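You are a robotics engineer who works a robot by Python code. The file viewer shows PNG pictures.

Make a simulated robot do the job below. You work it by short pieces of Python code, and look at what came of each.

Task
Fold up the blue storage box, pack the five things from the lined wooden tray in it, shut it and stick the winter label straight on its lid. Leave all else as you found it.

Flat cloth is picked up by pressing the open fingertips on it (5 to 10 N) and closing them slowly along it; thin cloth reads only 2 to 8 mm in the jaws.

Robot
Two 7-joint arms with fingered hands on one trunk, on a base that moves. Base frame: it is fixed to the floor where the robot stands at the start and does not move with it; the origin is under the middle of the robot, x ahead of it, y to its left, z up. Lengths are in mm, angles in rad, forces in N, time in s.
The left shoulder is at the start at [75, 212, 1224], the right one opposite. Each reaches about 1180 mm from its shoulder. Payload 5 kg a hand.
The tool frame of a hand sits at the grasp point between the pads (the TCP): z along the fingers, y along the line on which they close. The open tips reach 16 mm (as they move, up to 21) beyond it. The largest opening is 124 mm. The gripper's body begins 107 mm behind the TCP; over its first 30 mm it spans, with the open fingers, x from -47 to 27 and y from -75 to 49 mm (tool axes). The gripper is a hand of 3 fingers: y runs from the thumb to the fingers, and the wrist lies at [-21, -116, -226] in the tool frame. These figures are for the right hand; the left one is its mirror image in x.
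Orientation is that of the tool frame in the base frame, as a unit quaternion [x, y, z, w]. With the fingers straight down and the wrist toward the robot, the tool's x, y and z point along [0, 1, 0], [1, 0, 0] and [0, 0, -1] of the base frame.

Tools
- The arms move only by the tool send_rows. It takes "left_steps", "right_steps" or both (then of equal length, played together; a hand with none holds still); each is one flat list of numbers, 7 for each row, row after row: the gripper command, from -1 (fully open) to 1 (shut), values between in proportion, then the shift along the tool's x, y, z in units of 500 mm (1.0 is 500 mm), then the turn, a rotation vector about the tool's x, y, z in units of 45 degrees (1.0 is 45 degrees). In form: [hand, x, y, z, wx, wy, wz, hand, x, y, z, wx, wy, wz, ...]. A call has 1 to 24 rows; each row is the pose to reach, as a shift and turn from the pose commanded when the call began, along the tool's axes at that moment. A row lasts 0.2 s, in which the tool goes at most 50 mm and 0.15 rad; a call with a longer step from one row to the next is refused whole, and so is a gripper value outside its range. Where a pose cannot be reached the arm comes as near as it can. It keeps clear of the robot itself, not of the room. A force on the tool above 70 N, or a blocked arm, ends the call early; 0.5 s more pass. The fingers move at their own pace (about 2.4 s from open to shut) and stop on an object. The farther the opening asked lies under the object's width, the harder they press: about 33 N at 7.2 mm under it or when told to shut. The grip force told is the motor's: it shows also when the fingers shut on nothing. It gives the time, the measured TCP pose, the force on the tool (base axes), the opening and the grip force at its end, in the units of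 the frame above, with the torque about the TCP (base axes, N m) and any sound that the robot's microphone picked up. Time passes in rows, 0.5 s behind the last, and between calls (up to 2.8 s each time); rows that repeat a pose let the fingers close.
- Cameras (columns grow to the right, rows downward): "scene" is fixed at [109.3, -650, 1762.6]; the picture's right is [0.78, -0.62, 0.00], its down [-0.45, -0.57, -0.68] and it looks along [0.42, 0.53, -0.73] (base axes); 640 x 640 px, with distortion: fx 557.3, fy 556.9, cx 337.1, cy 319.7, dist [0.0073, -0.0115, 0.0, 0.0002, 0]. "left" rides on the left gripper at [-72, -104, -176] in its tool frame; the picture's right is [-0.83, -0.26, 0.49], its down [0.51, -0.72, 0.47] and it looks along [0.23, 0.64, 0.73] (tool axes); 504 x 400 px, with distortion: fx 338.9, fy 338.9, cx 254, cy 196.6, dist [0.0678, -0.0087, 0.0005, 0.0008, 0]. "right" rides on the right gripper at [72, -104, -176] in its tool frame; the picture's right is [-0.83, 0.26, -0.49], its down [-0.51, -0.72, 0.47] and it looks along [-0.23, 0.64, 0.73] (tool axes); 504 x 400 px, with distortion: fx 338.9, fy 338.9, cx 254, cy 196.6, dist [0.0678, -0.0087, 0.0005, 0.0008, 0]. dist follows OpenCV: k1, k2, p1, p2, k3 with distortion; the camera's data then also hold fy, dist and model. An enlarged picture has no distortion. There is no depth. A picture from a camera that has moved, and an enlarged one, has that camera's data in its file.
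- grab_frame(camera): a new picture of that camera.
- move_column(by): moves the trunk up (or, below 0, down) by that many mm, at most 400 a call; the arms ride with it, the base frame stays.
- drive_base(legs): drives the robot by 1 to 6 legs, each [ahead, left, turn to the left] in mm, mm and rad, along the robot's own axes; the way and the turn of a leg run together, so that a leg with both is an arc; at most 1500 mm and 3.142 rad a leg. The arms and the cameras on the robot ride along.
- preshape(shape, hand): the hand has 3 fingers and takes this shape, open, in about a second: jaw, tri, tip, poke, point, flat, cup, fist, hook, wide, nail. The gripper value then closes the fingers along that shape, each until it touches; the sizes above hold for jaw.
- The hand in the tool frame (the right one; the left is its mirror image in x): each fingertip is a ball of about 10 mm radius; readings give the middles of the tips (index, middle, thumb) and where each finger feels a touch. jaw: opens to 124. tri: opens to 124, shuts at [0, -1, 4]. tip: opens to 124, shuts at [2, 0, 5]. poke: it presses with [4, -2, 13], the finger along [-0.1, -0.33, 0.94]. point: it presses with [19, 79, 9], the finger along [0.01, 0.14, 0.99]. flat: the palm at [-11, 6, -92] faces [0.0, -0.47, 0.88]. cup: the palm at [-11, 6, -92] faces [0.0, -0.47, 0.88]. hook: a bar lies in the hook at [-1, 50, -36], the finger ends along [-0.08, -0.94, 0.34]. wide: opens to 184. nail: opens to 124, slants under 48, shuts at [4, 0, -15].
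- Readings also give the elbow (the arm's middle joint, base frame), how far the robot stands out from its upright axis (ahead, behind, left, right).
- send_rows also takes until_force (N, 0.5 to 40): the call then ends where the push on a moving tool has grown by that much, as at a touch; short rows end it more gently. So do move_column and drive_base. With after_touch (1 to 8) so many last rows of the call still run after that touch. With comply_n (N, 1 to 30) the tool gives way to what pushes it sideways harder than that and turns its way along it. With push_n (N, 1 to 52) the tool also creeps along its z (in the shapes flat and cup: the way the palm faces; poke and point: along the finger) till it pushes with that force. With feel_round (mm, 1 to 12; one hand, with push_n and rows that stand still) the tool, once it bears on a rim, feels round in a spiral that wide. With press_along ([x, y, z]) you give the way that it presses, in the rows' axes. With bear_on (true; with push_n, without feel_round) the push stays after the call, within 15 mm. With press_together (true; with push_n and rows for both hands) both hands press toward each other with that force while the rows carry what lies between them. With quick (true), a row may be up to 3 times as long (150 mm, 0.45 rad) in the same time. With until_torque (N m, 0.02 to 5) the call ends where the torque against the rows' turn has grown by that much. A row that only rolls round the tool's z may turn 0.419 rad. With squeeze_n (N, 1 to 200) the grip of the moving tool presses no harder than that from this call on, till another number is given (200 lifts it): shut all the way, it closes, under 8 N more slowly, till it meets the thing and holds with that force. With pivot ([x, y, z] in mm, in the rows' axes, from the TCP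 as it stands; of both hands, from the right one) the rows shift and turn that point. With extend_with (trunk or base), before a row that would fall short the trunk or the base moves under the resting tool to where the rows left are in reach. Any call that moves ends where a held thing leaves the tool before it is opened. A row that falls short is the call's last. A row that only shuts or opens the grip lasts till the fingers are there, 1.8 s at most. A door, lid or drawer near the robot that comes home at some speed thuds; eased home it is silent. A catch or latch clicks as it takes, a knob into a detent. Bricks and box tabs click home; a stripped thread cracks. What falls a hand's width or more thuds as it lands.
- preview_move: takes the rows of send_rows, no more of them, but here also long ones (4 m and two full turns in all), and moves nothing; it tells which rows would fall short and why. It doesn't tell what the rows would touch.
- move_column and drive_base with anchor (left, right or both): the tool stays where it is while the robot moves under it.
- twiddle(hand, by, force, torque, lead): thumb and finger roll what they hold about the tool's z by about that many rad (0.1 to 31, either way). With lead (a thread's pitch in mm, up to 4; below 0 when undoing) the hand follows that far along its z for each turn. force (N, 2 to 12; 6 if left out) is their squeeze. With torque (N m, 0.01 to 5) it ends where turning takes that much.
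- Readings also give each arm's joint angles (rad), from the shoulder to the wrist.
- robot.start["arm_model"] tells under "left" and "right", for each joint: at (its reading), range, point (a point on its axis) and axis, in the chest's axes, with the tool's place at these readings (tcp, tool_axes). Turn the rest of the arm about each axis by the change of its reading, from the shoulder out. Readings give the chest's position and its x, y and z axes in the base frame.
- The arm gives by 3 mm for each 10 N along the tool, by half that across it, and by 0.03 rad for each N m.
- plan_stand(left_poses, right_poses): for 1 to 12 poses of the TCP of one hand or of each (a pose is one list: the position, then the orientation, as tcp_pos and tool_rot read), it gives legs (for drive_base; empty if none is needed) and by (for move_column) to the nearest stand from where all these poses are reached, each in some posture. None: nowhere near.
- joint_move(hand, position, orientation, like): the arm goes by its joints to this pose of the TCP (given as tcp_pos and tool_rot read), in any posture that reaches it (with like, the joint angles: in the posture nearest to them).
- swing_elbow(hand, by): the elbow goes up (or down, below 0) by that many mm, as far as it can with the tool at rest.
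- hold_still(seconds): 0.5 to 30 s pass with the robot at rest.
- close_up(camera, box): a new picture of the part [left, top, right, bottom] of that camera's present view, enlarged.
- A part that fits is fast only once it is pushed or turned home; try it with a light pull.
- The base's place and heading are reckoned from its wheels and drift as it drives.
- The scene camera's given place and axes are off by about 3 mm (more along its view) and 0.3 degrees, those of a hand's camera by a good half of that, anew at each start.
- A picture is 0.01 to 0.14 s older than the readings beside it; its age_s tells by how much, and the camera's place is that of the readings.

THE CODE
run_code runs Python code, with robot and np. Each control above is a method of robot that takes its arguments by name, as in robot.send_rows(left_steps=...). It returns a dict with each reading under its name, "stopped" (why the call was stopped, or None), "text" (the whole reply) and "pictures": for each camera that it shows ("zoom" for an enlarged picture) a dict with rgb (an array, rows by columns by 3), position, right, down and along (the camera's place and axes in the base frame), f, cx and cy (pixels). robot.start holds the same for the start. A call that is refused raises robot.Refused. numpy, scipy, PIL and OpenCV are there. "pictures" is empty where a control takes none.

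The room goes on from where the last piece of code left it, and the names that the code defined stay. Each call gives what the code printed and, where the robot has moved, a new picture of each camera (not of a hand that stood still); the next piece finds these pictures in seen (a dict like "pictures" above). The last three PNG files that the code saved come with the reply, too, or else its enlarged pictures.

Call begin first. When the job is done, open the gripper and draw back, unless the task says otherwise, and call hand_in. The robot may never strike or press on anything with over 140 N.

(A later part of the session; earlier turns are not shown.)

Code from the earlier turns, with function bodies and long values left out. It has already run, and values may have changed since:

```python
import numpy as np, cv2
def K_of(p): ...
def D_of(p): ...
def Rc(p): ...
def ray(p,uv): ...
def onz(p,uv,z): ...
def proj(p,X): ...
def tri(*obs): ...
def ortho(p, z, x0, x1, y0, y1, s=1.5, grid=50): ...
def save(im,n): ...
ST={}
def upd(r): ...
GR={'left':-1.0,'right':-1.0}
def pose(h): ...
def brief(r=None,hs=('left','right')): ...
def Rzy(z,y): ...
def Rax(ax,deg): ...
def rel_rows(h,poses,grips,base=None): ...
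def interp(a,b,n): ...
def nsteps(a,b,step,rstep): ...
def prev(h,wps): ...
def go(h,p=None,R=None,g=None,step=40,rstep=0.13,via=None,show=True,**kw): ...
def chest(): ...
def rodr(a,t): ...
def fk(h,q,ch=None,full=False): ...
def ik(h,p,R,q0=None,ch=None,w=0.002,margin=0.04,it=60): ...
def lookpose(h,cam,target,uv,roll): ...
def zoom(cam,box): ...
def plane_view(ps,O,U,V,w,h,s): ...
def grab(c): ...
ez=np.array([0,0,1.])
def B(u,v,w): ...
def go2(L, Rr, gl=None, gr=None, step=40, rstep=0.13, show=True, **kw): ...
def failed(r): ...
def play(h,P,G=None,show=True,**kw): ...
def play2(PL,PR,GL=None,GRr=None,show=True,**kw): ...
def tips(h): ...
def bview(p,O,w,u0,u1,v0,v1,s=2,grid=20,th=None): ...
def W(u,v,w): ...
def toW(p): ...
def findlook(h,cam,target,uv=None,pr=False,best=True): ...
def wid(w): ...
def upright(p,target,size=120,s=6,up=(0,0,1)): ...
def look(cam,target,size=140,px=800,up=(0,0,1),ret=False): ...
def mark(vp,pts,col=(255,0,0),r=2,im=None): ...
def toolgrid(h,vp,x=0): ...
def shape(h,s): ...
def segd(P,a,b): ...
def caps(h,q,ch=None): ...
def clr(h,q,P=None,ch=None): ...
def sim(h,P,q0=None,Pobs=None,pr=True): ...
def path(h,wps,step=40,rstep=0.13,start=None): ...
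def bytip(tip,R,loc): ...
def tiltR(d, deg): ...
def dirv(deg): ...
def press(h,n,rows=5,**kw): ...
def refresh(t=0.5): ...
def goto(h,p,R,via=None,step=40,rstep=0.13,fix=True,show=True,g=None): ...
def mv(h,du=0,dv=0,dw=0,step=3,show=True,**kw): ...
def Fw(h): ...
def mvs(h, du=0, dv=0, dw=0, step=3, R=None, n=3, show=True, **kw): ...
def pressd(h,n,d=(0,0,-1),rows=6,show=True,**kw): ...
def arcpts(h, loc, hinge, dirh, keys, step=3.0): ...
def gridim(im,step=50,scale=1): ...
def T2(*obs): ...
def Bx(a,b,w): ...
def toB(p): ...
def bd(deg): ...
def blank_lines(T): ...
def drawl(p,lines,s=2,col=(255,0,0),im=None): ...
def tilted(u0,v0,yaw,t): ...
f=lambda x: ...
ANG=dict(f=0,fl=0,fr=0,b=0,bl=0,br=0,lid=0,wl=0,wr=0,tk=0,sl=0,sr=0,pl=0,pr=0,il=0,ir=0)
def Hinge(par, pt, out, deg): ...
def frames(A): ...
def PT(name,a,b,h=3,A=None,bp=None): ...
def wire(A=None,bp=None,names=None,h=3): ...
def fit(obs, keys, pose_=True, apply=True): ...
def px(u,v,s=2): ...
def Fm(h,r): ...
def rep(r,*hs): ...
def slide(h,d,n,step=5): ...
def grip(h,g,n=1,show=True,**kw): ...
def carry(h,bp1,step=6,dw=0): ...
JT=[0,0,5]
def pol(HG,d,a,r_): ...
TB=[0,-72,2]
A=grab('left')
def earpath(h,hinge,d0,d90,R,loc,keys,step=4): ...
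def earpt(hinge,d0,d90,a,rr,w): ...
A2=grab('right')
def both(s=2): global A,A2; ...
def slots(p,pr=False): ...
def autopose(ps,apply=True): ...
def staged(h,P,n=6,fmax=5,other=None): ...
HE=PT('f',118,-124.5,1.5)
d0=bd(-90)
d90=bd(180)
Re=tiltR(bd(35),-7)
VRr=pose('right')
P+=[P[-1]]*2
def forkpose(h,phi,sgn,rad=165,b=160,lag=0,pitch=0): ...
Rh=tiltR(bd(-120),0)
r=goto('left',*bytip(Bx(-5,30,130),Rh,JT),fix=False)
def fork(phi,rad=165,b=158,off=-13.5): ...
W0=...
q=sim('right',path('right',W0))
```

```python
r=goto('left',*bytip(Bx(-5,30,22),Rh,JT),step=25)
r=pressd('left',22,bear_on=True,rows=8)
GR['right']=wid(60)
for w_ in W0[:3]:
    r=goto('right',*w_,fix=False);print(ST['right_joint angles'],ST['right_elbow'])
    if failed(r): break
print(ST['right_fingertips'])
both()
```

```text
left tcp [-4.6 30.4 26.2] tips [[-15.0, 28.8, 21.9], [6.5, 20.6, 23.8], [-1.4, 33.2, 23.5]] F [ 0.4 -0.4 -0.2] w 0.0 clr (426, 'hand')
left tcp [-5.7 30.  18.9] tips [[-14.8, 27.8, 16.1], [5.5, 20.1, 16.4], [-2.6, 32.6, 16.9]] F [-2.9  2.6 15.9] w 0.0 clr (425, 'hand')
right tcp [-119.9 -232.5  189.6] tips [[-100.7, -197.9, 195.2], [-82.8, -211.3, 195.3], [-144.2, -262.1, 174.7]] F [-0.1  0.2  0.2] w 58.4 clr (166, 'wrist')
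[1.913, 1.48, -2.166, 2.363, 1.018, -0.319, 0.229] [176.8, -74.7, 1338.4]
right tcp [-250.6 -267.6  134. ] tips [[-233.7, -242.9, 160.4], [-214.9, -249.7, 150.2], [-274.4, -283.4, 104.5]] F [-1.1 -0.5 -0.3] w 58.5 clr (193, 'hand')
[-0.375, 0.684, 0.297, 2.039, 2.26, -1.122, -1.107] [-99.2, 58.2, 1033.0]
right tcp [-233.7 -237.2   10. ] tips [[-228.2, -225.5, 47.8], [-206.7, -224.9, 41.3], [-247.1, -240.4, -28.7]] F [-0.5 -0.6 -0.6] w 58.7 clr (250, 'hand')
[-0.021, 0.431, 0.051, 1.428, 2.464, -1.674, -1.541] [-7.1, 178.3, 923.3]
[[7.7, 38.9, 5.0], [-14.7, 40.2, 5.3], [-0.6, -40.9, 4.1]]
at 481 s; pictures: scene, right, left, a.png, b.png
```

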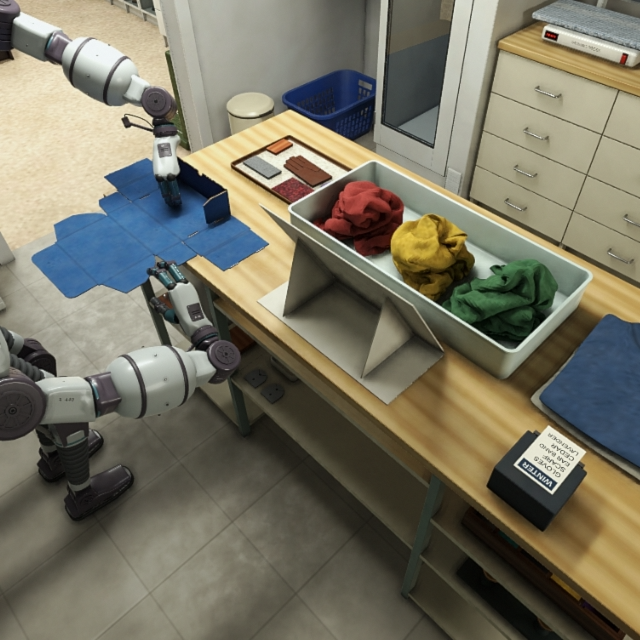

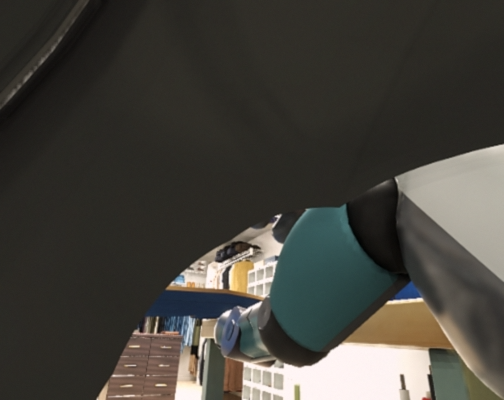

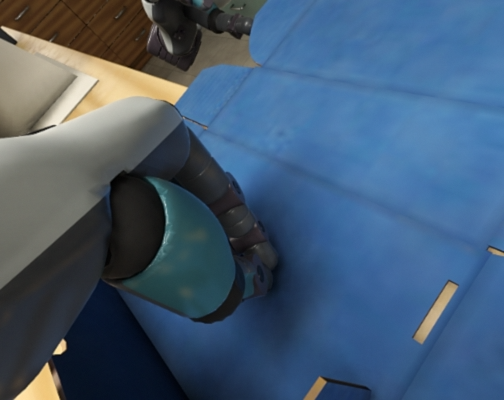

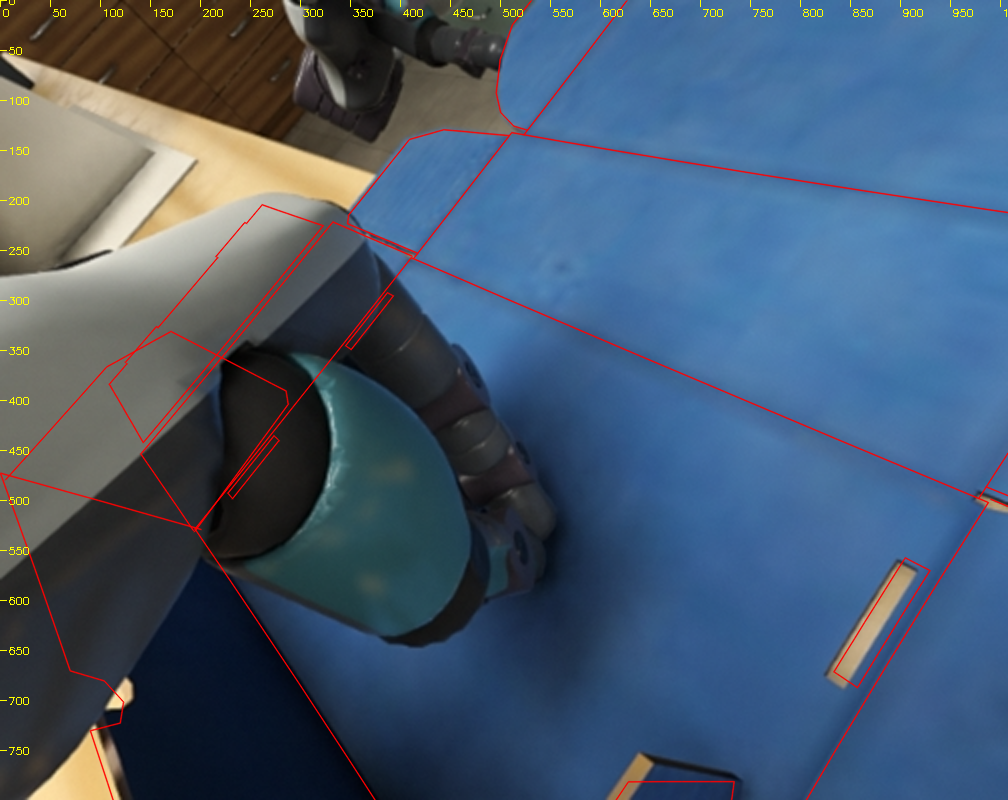

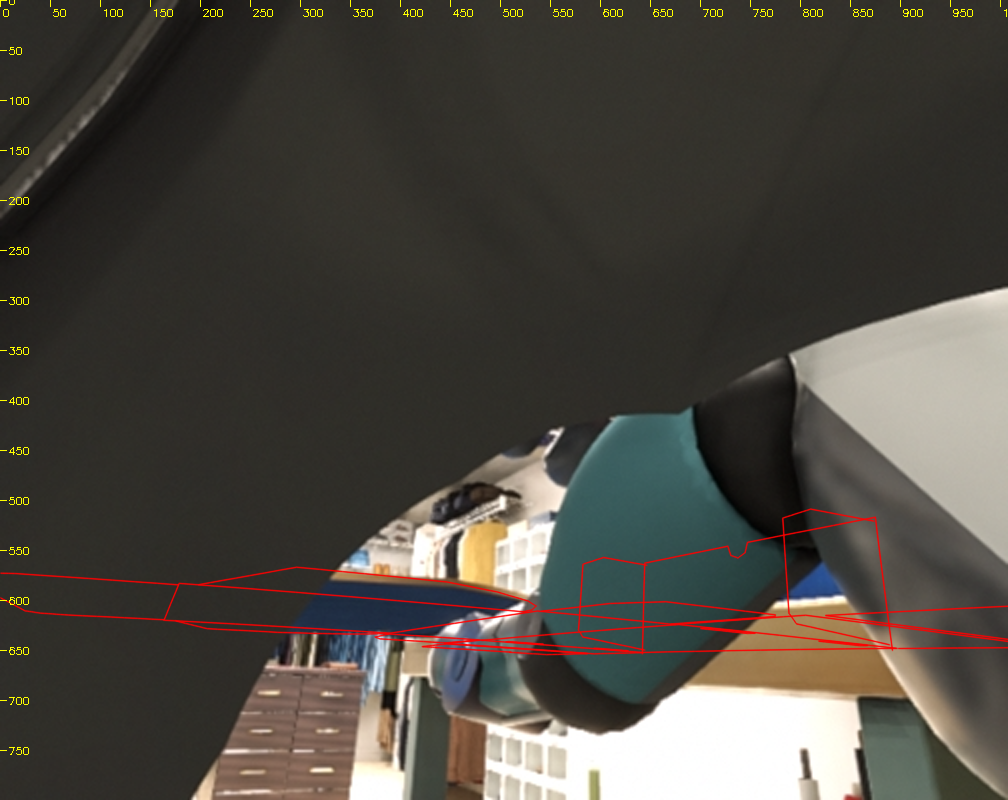

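```python
print(prev('right',[fork(0,off=-28)]+[fork(f) for f in range(0,96,10)]))
r=goto('right',*fork(0,off=-28),step=20)
P=path('right',[fork(0)],step=5)+[fork(f) for f in np.arange(2.5,50.1,2.5)]
r,ok=staged('right',P,6,6,'left');rep(r,'right');print(ST['right_joint angles'],ST['right_elbow'])
ANG['b']=50;both()
```

```text
every row is in reach
right fingertips at the last pose, as now bent (base frame): [[573.0, 529.0, 981.0], [576.0, 529.0, 958.0], [498.0, 504.0, 967.0]]
right tcp [-232.  -153.6   11.2] tips [[-226.6, -141.7, 49.0], [-205.2, -141.0, 42.5], [-245.4, -157.0, -27.5]] F [-0.2 -0.6 -0.3] w 58.7 clr (282, 'wrist')
6 / 24 F [-0.2  0.1 -0.6] ['right_touch: [-, -, [3.3, -32.5, 2.0]]'] [-2.5  2.5 21.5]
12 / 24 F [ 0.1 -0.5 -2.2] ['right_touch: [-, -, [1.7, -30.5, 2.8]]'] [-2.2  2.7 21.9]
18 / 24 F [-0.4 -0.5 -2.3] ['right_touch: [-, -, [1.2, -31.8, 3.3]]'] [-2.3  2.9 22. ]
24 / 24 F [-2.3 -1.  -0.6] ['right_touch: [-, -, [1.0, -32.8, 4.2]]'] [-1.9  1.9 21.8]
  > right_touch: [-, -, [1.0, -32.8, 4.2]]
right tcp [-161.5 -151.2  141.3] tips [[-134.8, -139.4, 168.6], [-121.3, -138.9, 150.7], [-196.0, -154.7, 118.5]] F [-2.3 -1.  -0.6] w 58.9 clr (186, 'hand')
[-0.059, 0.548, -0.061, 1.857, 2.426, -1.021, -0.796] [-10.0, 135.5, 947.5]
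at 491 s; pictures: scene, right, a.png, b.png
```

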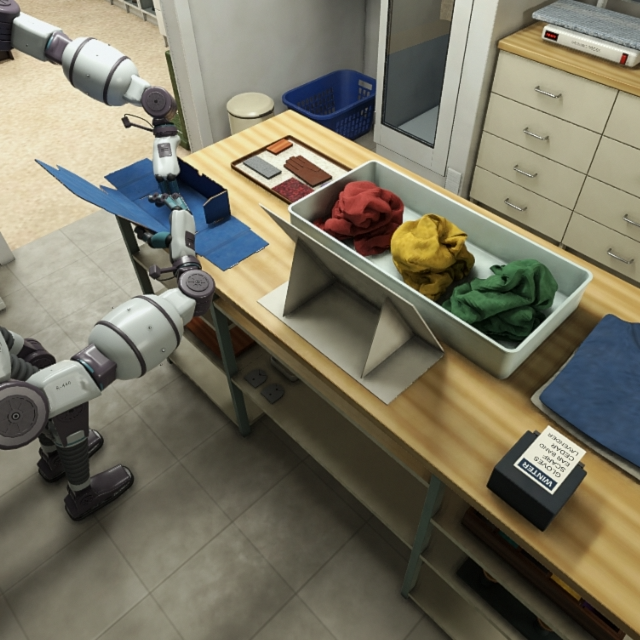

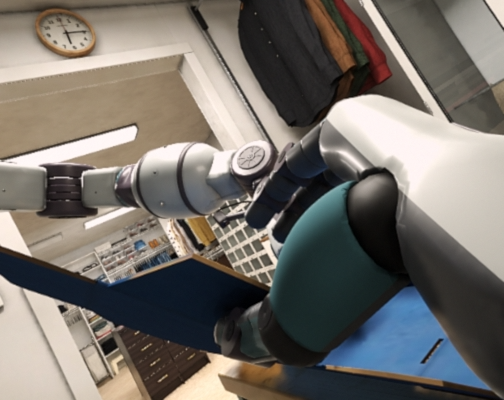

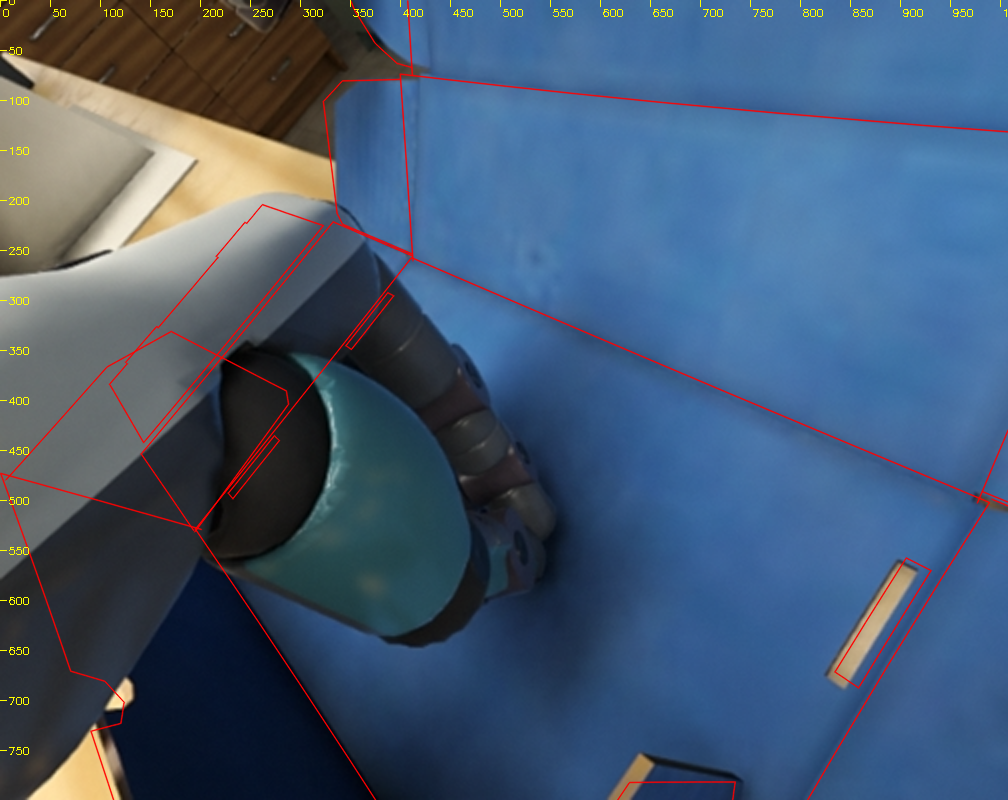

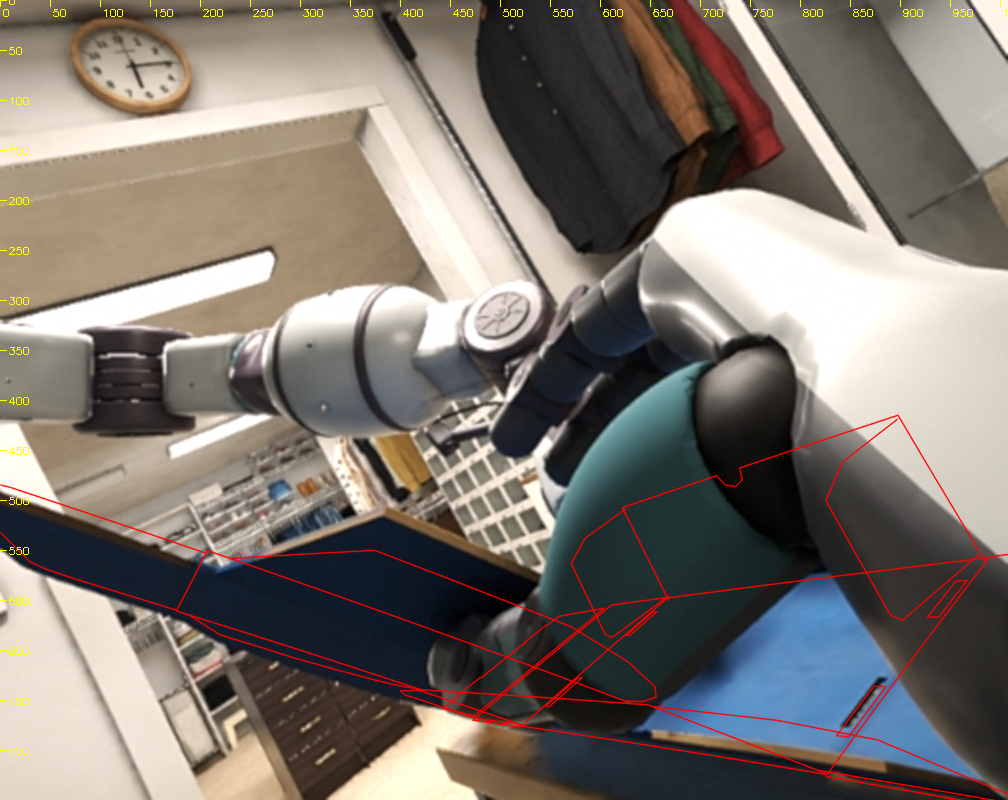

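```python
P=[fork(f) for f in np.arange(52.5,100.1,2.5)]
r,ok=staged('right',P,5,5,'left');rep(r,'right');print(ST['right_joint angles'],ST['right_elbow'])
ANG.update(b=95,wr=10,lid=3);both()
sc=zoom('scene',[80,50,300,270]);save(drawl(sc,wire(),s=1),'a.png')
```

```text
5 / 20 F [-1.3  0.4 -1.5] ['right_touch: [-, -, [0.3, -31.4, 3.1]]'] [-1.7  2.6 21.6]
10 / 20 F [-1.5  0.4 -0.5] ['right_touch: [-, -, [-0.6, -31.3, 2.6]]'] [-2.1  2.1 21.5]
15 / 20 F [-1.7 -0.9 -0. ] ['right_touch: [-, -, [-1.0, -31.9, 3.0]]'] [-1.9  2.2 21.8]
20 / 20 F [-1.  -0.7  0.7] ['right_touch: [-, -, [-1.2, -31.0, 3.5]]'] [-1.5  2.3 21.5]
  > right_touch: [-, -, [-1.2, -31.0, 3.5]]
right tcp [ -23.9 -153.   163.8] tips [[13.7, -141.1, 170.0], [14.1, -140.7, 147.6], [-64.6, -156.3, 165.0]] F [-1.  -0.7  0.7] w 59.2 clr (66, 'wrist')
[0.281, 0.787, -0.37, 1.775, 2.368, -0.7, -0.054] [131.9, 64.6, 1002.0]
at 498 s; pictures: scene, right, b.png, a.png
```

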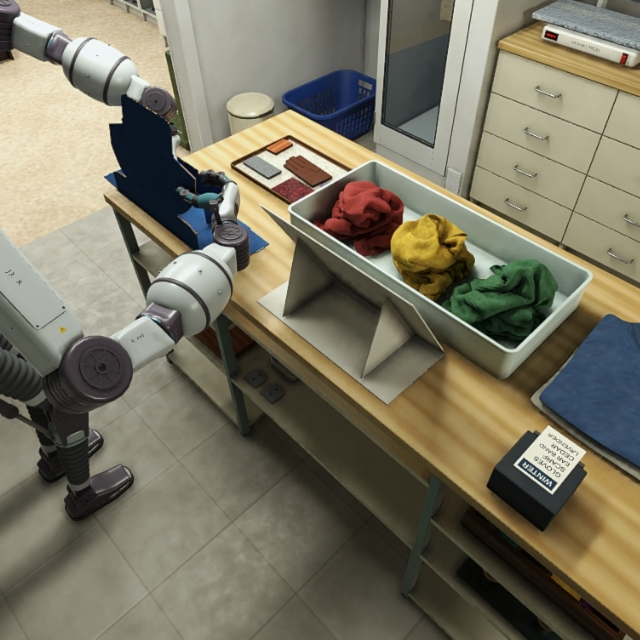

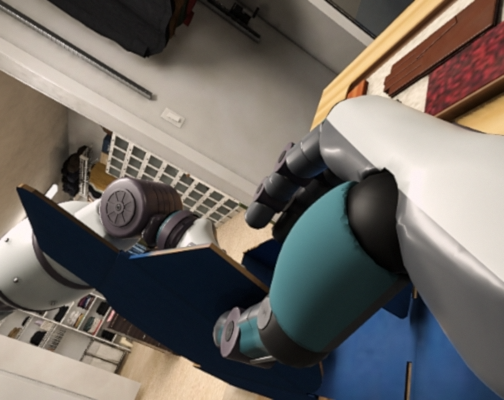

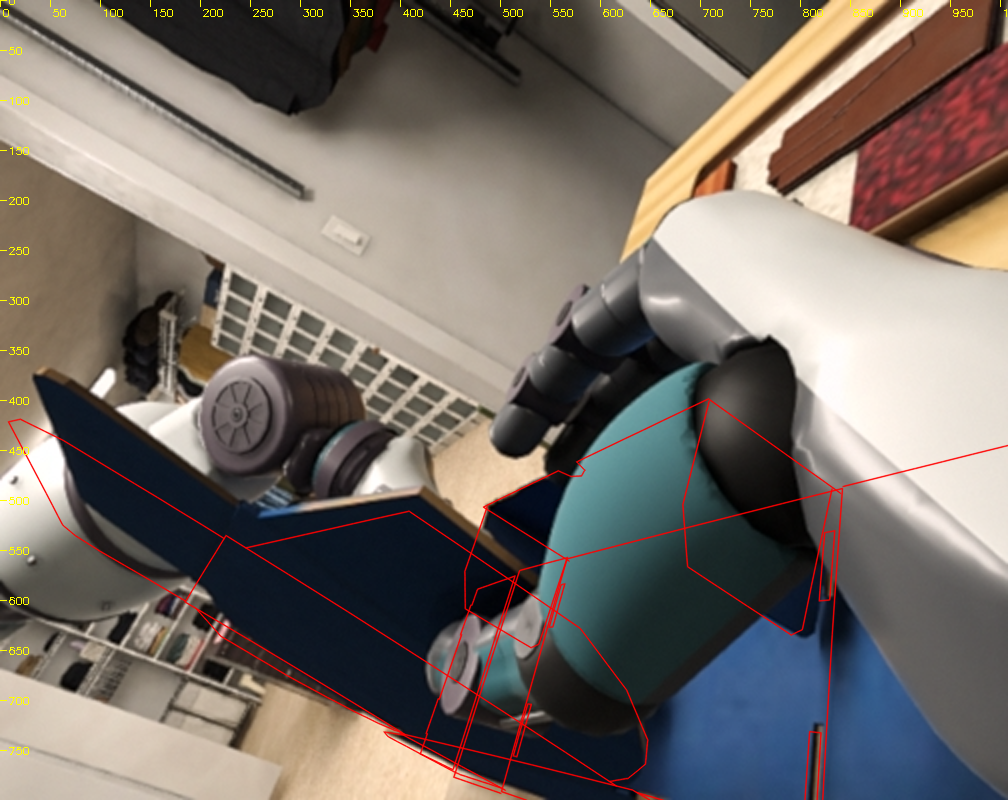

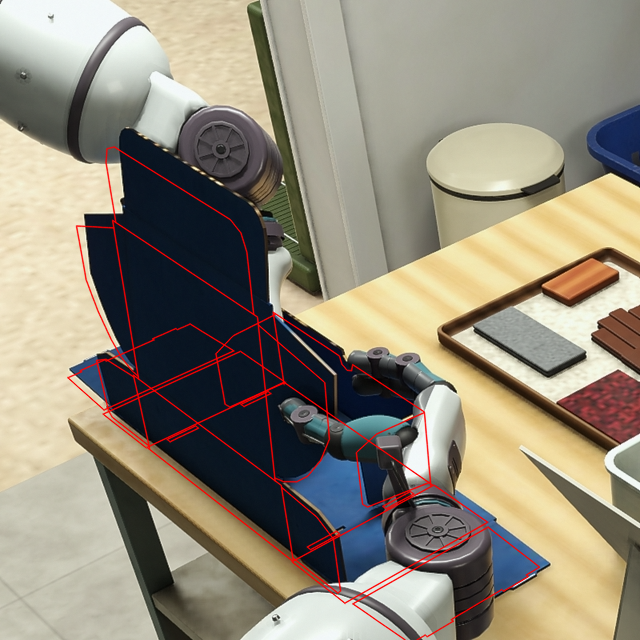

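```python
P=[fork(f) for f in np.arange(96,51,-4)]
r,ok=staged('right',P,4,5,'left');rep(r,'right')
ANG.update(b=58,wr=5,lid=3);both()
sc=zoom('scene',[40,60,280,300]);save(drawl(sc,wire(),s=1),'a.png')
```

```text
4 / 12 F [-1.2 -0.3 -0. ] ['right_touch: [-, -, [-1.4, -31.1, 3.1]]'] [-1.7  2.2 21.3]
8 / 12 F [-0.8 -0.3  0. ] ['right_touch: [-, -, [-0.2, -31.5, 2.5]]'] [-1.6  2.1 21.5]
12 / 12 F [-0.1  0.3 -0.2] [] [-1.9  2.5 21.8]
right tcp [-161.  -153.8  144.4] tips [[-133.8, -142.1, 171.2], [-120.6, -141.5, 153.0], [-195.8, -156.9, 122.5]] F [-0.1  0.3 -0.2] w 58.8 clr (182, 'hand')
at 503 s; pictures: scene, right, b.png, a.png
```

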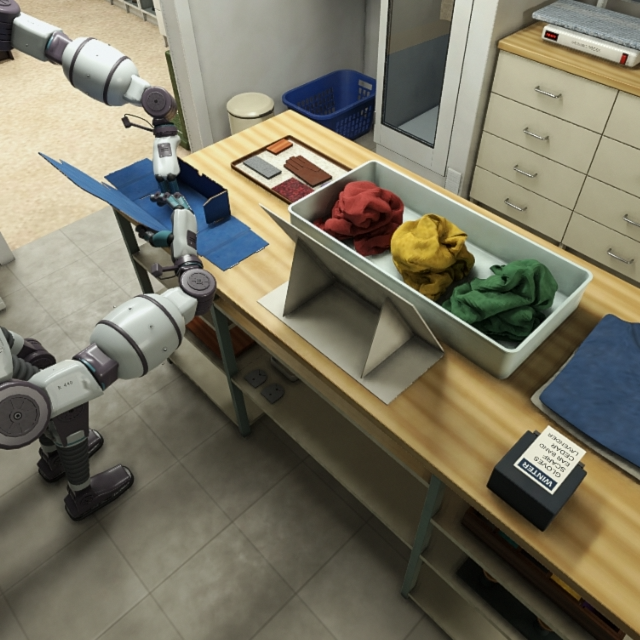

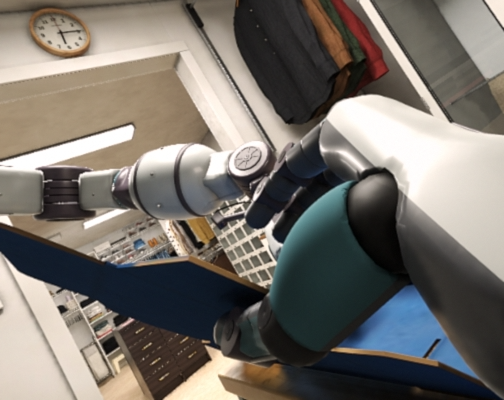

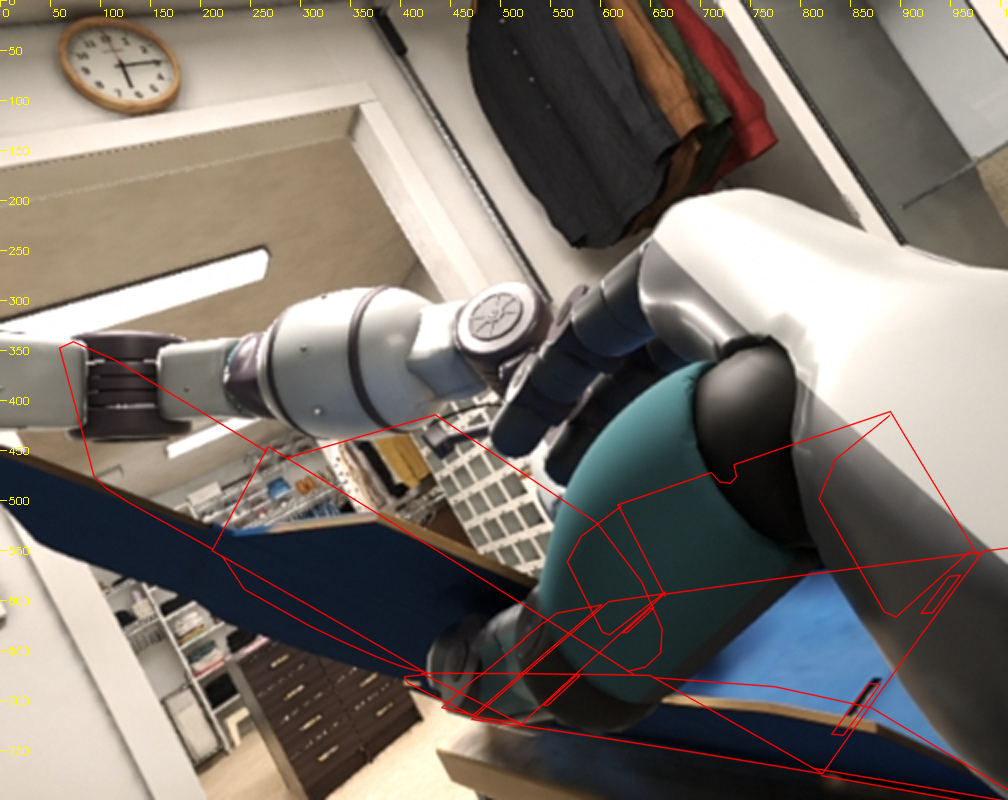

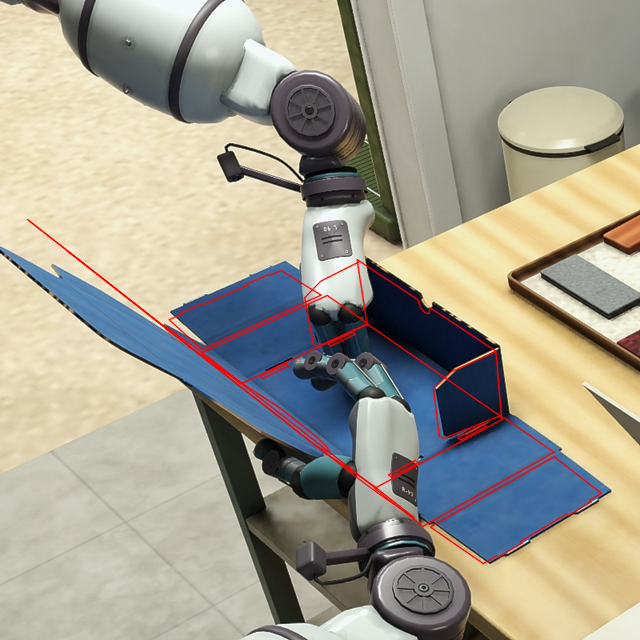

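```python
r=mvs('left',dw=115,step=25,show=False)
Rh=tiltR(bd(-90),-33)
Wl=[bytip(Bx(20,120,140),tiltR(bd(-100),-10),JT),bytip(Bx(35,205,110),Rh,JT),bytip(Bx(35,200,24),Rh,JT)]
sim('left',path('left',Wl))
r=goto('left',*Wl[-1],via=Wl[:-1],step=30)
r=pressd('left',18,bear_on=True,rows=8)
def fork2(phi):
    t=np.clip((phi-60)/55,0,1);rad=165-15*np.clip((phi-85)/50,0,1)
    f=np.radians(phi);out=-np.cos(f)*bd(0)+np.sin(f)*ez;n=np.sin(f)*bd(0)+np.cos(f)*ez
    f2=np.radians(min(20+phi*0.72,92));n2=np.sin(f2)*bd(0)+np.cos(f2)*ez
    R=Rax(ez,-35*t)@Rzy(bd(90)-0.18*n2-0.15*t*ez,n2)
    return bytip(Bx(-81.5,-158+8*t,1.5)+rad*out-13.5*n,R,[0,-41,2])
PF=[fork2(f) for f in np.arange(55,136.1,2.7)]
sim('right',PF);print(prev('right',PF[::3]));p,R=PF[-1];print(toB(p+R@np.array([[8,40,5],[-15,40,5],[0,-41,2],[-21,-116,-226]]).T.T[0]),toB(p+R@np.array([-15,40,5])))
both()
```

```text
left err 0.0 0.0 clear (447, 'hand') q [ 1.2   0.94 -1.5   1.36  2.74 -0.99 -1.94] elbow [ 206.26 1201.32 1171.4 ]
left tcp [ 34.4 203.1  28.2] tips [[27.6, 196.1, 29.3], [49.3, 199.2, 27.0], [35.7, 205.2, 24.5]] F [ 0.1 -0.8 -0.1] w 0.0 clr (658, 'hand')
left tcp [ 34.7 204.   17.6] tips [[27.6, 194.0, 17.7], [49.7, 198.6, 16.7], [36.4, 205.6, 14.8]] F [-1.4  2.6 12.4] w 0.0 clr (659, 'hand')
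right err 0.1 0.001 clear (134, 'hand') q [ 0.29  0.85 -0.59  1.89  2.34  0.14 -0.06] elbow [ 132.67   51.26 1020.51]
every row is in reach
right fingertips at the last pose, as now bent (base frame): [[685.0, 502.0, 918.0], [683.0, 499.0, 895.0], [608.0, 525.0, 915.0]]
[  92.28 -181.03  118.07] [  89.68 -183.37   95.34]
at 512 s; pictures: scene, left, a.png, b.png
```

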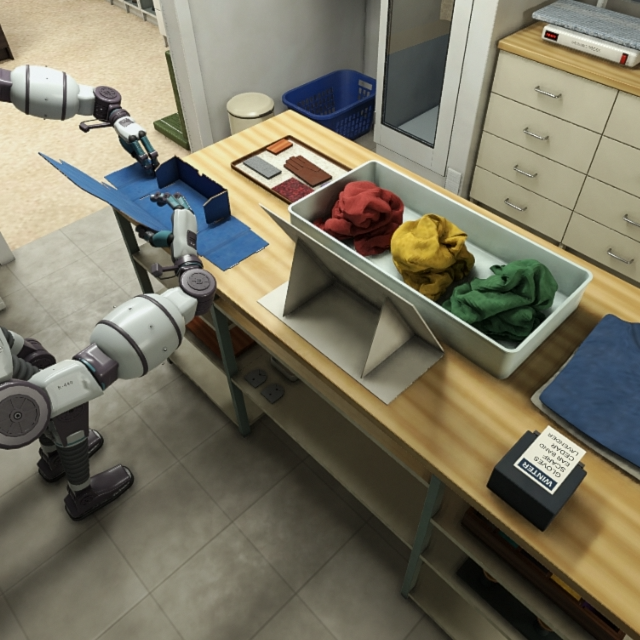

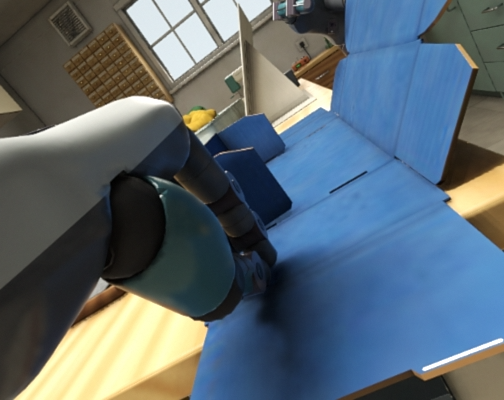

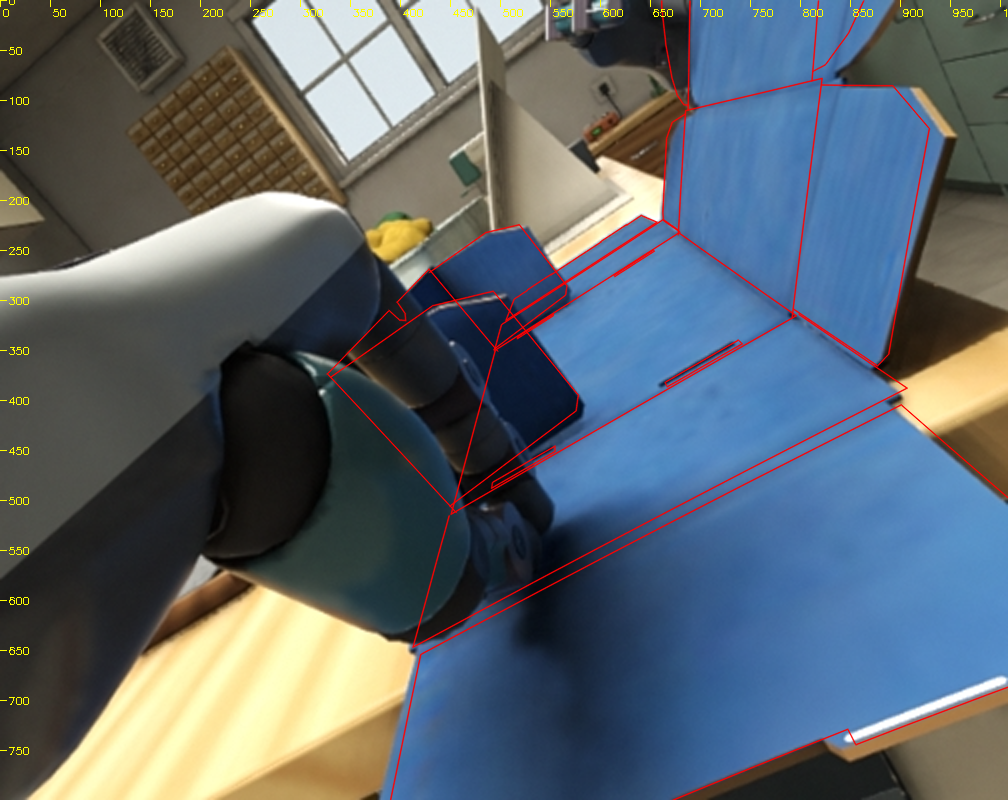

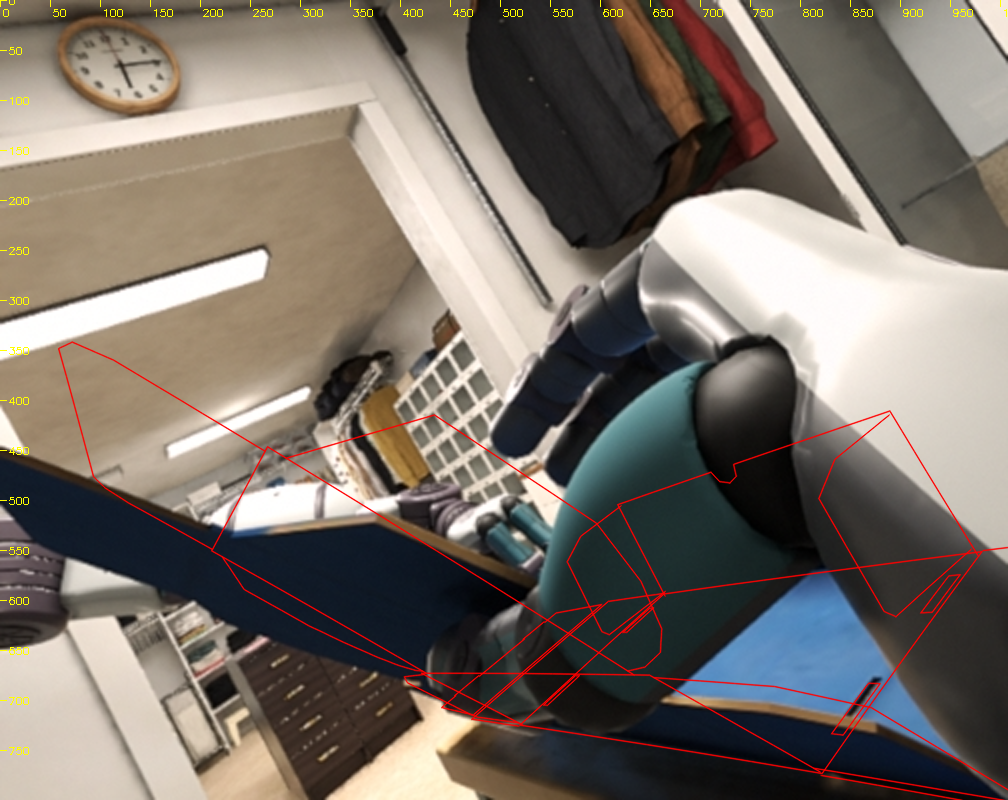

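```python
def fork2(phi):
    t=np.clip((phi-60)/55,0,1);rad=165-15*np.clip((phi-85)/50,0,1)
    f=np.radians(phi);out=-np.cos(f)*bd(0)+np.sin(f)*ez;n=np.sin(f)*bd(0)+np.cos(f)*ez
    f2=np.radians(min(20+phi*0.72,90));n2=np.sin(f2)*bd(0)+np.cos(f2)*ez
    R=Rax(ez,-20*t)@Rzy(bd(90)-0.18*n2-0.05*t*ez,n2)
    return bytip(Bx(-81.5,-158+8*t,1.5)+rad*out-13.5*n,R,[0,-41,2])
PF=[fork2(f) for f in np.arange(55,130.1,2.5)]
sim('right',PF)
def staged(h,P,n=6,fmax=5,other=None,cmin=20):
    for i in range(0,len(P),n):
        seg=P[i:i+n];r=play(h,seg+[seg[-1]]*2,show=False);F=Fm(h,r);c=clr(h,ST[h+'_joint angles'])
        print(i+len(seg),'/',len(P),'F',F.round(1),[ln[:150] for ln in r['text'].split('\n') if ln.startswith(h+'_touch') or 'sound' in ln or 'click' in ln or 'reach' in ln or 'heard' in ln], Fm(other,r).round(1) if other else '',c[0])
        if failed(r) or np.linalg.norm(F)>fmax or c[0]<cmin: print('halt',r['stopped']);return r,False
    return r,True
r,ok=staged('right',PF,4,5,'left');rep(r,'right');print(ST['right_joint angles'],ST['right_elbow'])
ANG.update(b=123,wr=10,lid=7);both()
```

```text
right err 0.2 0.001 clear (102, 'wrist') q [ 0.26  0.7  -0.38  1.76  2.3  -0.35 -0.11] elbow [120.02  95.91 977.61]
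4 / 31 F [ 0.8 -0.1 -0.5] ['right_touch: [-, -, [1.8, -31.1, 1.4]]'] [-2.   4.  16.7] 163
8 / 31 F [-0.3 -0.2 -0.9] ['right_touch: [-, -, [-0.3, -30.4, 3.3]]'] [-1.9  4.5 18.2] 149
12 / 31 F [-1.2 -0.5 -0.5] ['right_touch: [-, -, [-0.5, -30.8, 4.4]]'] [-1.9  3.1 17. ] 136
16 / 31 F [-0.7 -0.   0.4] ['right_touch: [-, -, [-1.0, -31.1, 4.5]]'] [-1.8  1.7 17.6] 127
20 / 31 F [-1.  -0.6  0.8] ['right_touch: [-, -, [-1.0, -30.4, 4.9]]'] [-1.4  1.5 17.4] 118
24 / 31 F [-0.7  0.1  0.2] ['right_touch: [-, -, [-3.3, -31.9, 6.1]]'] [-1.3  1.1 17.3] 117
28 / 31 F [-0.9 -0.2  1.2] ['right_touch: [-, -, [-5.3, -32.9, 5.6]]'] [-0.9  1.9 17.7] 108
31 / 31 F [-1.   0.1  0.7] ['right_touch: [-, -, [-6.2, -32.9, 5.9]]'] [-0.4  2.1 17.4] 100
  > right_touch: [-, -, [-6.2, -32.9, 5.9]]
right tcp [  46.8 -159.5  126.9] tips [[86.1, -160.9, 134.0], [87.0, -162.0, 111.6], [6.9, -148.9, 127.0]] F [-1.   0.1  0.7] w 59.0 clr (100, 'wrist')
[0.26, 0.707, -0.377, 1.759, 2.295, -0.344, -0.11] [120.9, 95.9, 979.1]
at 523 s; pictures: scene, right, a.png, b.png
```

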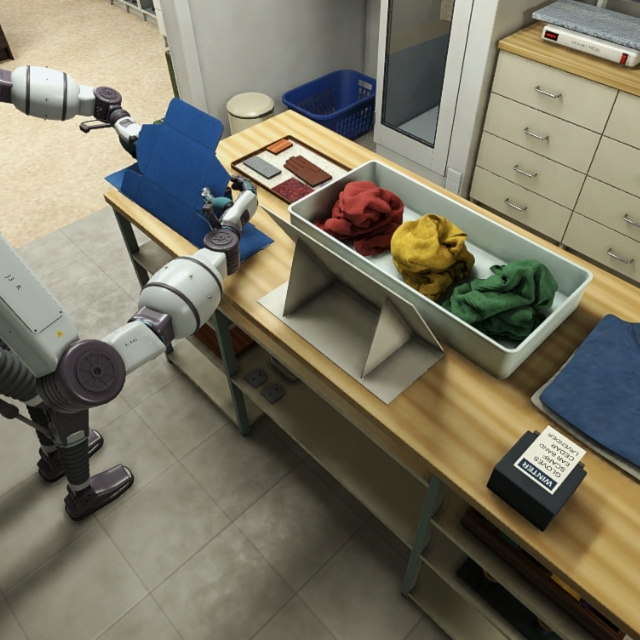

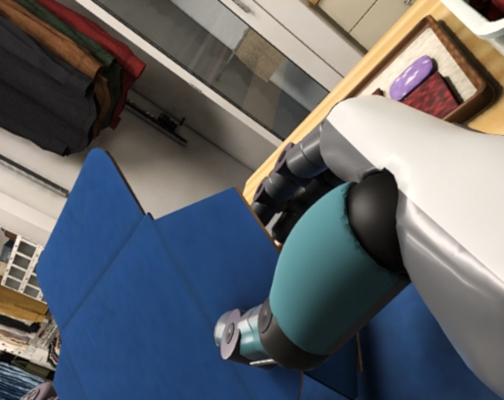

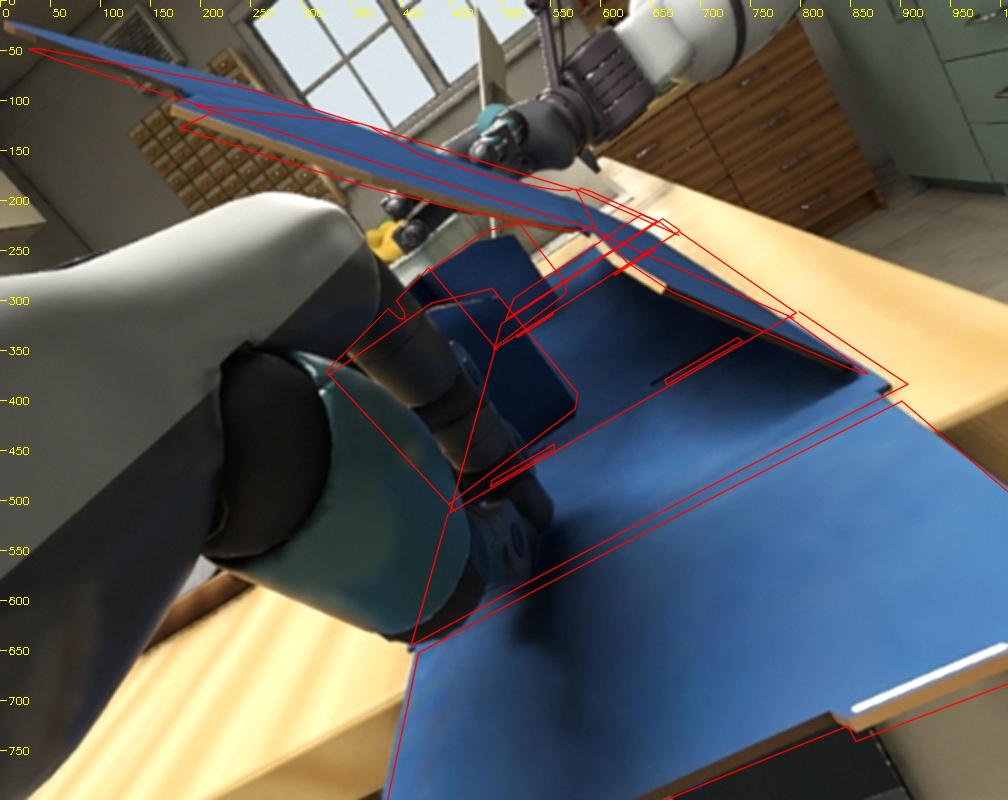

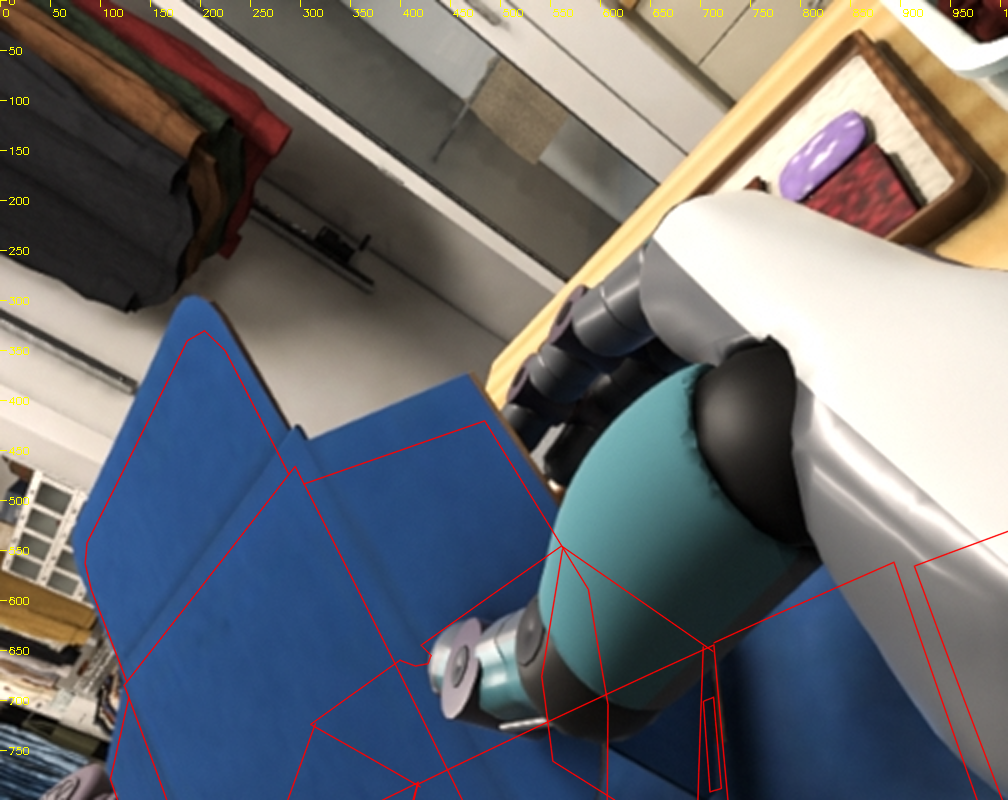

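```python
fit([(A,'base',(-27,121),px(651,385)),(A,'sl',(-82.5,210),px(890,388)),(A,'sl',(82.5,210),px(411,648)),(A,'bl',(-147,201),px(664,294)),(A,'bl',(-158,178),px(612,263)),(A,'wl',(-289,190),px(172,116)),
 (A,'fr',(147,-201),px(513,238)),(A,'fl',(147,201),px(503,294)),
 (A2,'wr',(-289,-190,0),px(471,375)),(A2,'lid',(-321,-115.5,0),px(296,426))],['b','lid','wr'])
```

```text
pose [13.7 85.4  2.9] {'b': 123.6, 'lid': 4.4, 'wr': 5.0} res mm [  0.7  -0.8  -0.3  -6.4  -1.7  -0.9  -1.2  -0.7   2.3   1.7   3.2   2.1  -7.2  -1.8 -12.4  -0.2   0.3   1.9  -0.6   6.2]
at 523 s; pictures: none, as the robot has not moved
```

```python
def about(h,pt,axis,deg,n,rot=0.0,loc=[0,0,0],start=None):
    p,R=start or pose(h);tip=p+R@np.array(loc,float);P=[]
    for t in np.arange(1,n+1)/n:
        Q=Rax(axis,deg*t);P.append(bytip(pt+Q@(tip-pt),(Rax(axis,deg*t*rot) if rot else np.eye(3))@R,loc))
    return P
TF=[0,-41,2];HB=Bx(-81.5,0,1.5)
r,ok=staged('right',about('right',HB,bd(90),8,4,loc=TF),4,5,'left')
Ah=grab('left')
P=about('right',HB,bd(90),-52,16,rot=0.15,loc=TF)
r,ok=staged('right',P,4,5,'left');rep(r,'right')
ANG.update(b=90,wr=3,lid=2);both()
sc=zoom('scene',[80,60,300,280]);save(drawl(sc,wire(),s=1),'c.png')
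```

```text
4 / 4 F [-1.  -0.2  0.7] ['right_touch: [-, -, [-6.1, -34.0, 6.0]]'] [-1.2  1.5 16.9] 92
4 / 16 F [-0.8 -0.6  0.5] ['right_touch: [-, -, [-6.2, -32.5, 6.8]]'] [-0.4  2.  17.2] 109
8 / 16 F [-1.  -0.5 -0.2] ['right_touch: [-, -, [-4.2, -32.2, 6.0]]'] [-0.3  1.5 16.6] 122
12 / 16 F [ 0.2 -0.1 -0.2] [] [-0.7  2.6 17.8] 139
16 / 16 F [-0.6  0.5  0.1] [] [-0.2  1.7 17.5] 153
right tcp [ -77.8 -157.5  146.1] tips [[-39.9, -160.5, 158.4], [-36.0, -161.6, 136.3], [-117.2, -145.7, 140.9]] F [-0.6  0.5  0.1] w 59.1 clr (153, 'hand')
at 530 s; pictures: scene, right, a.png, b.png, c.png
```

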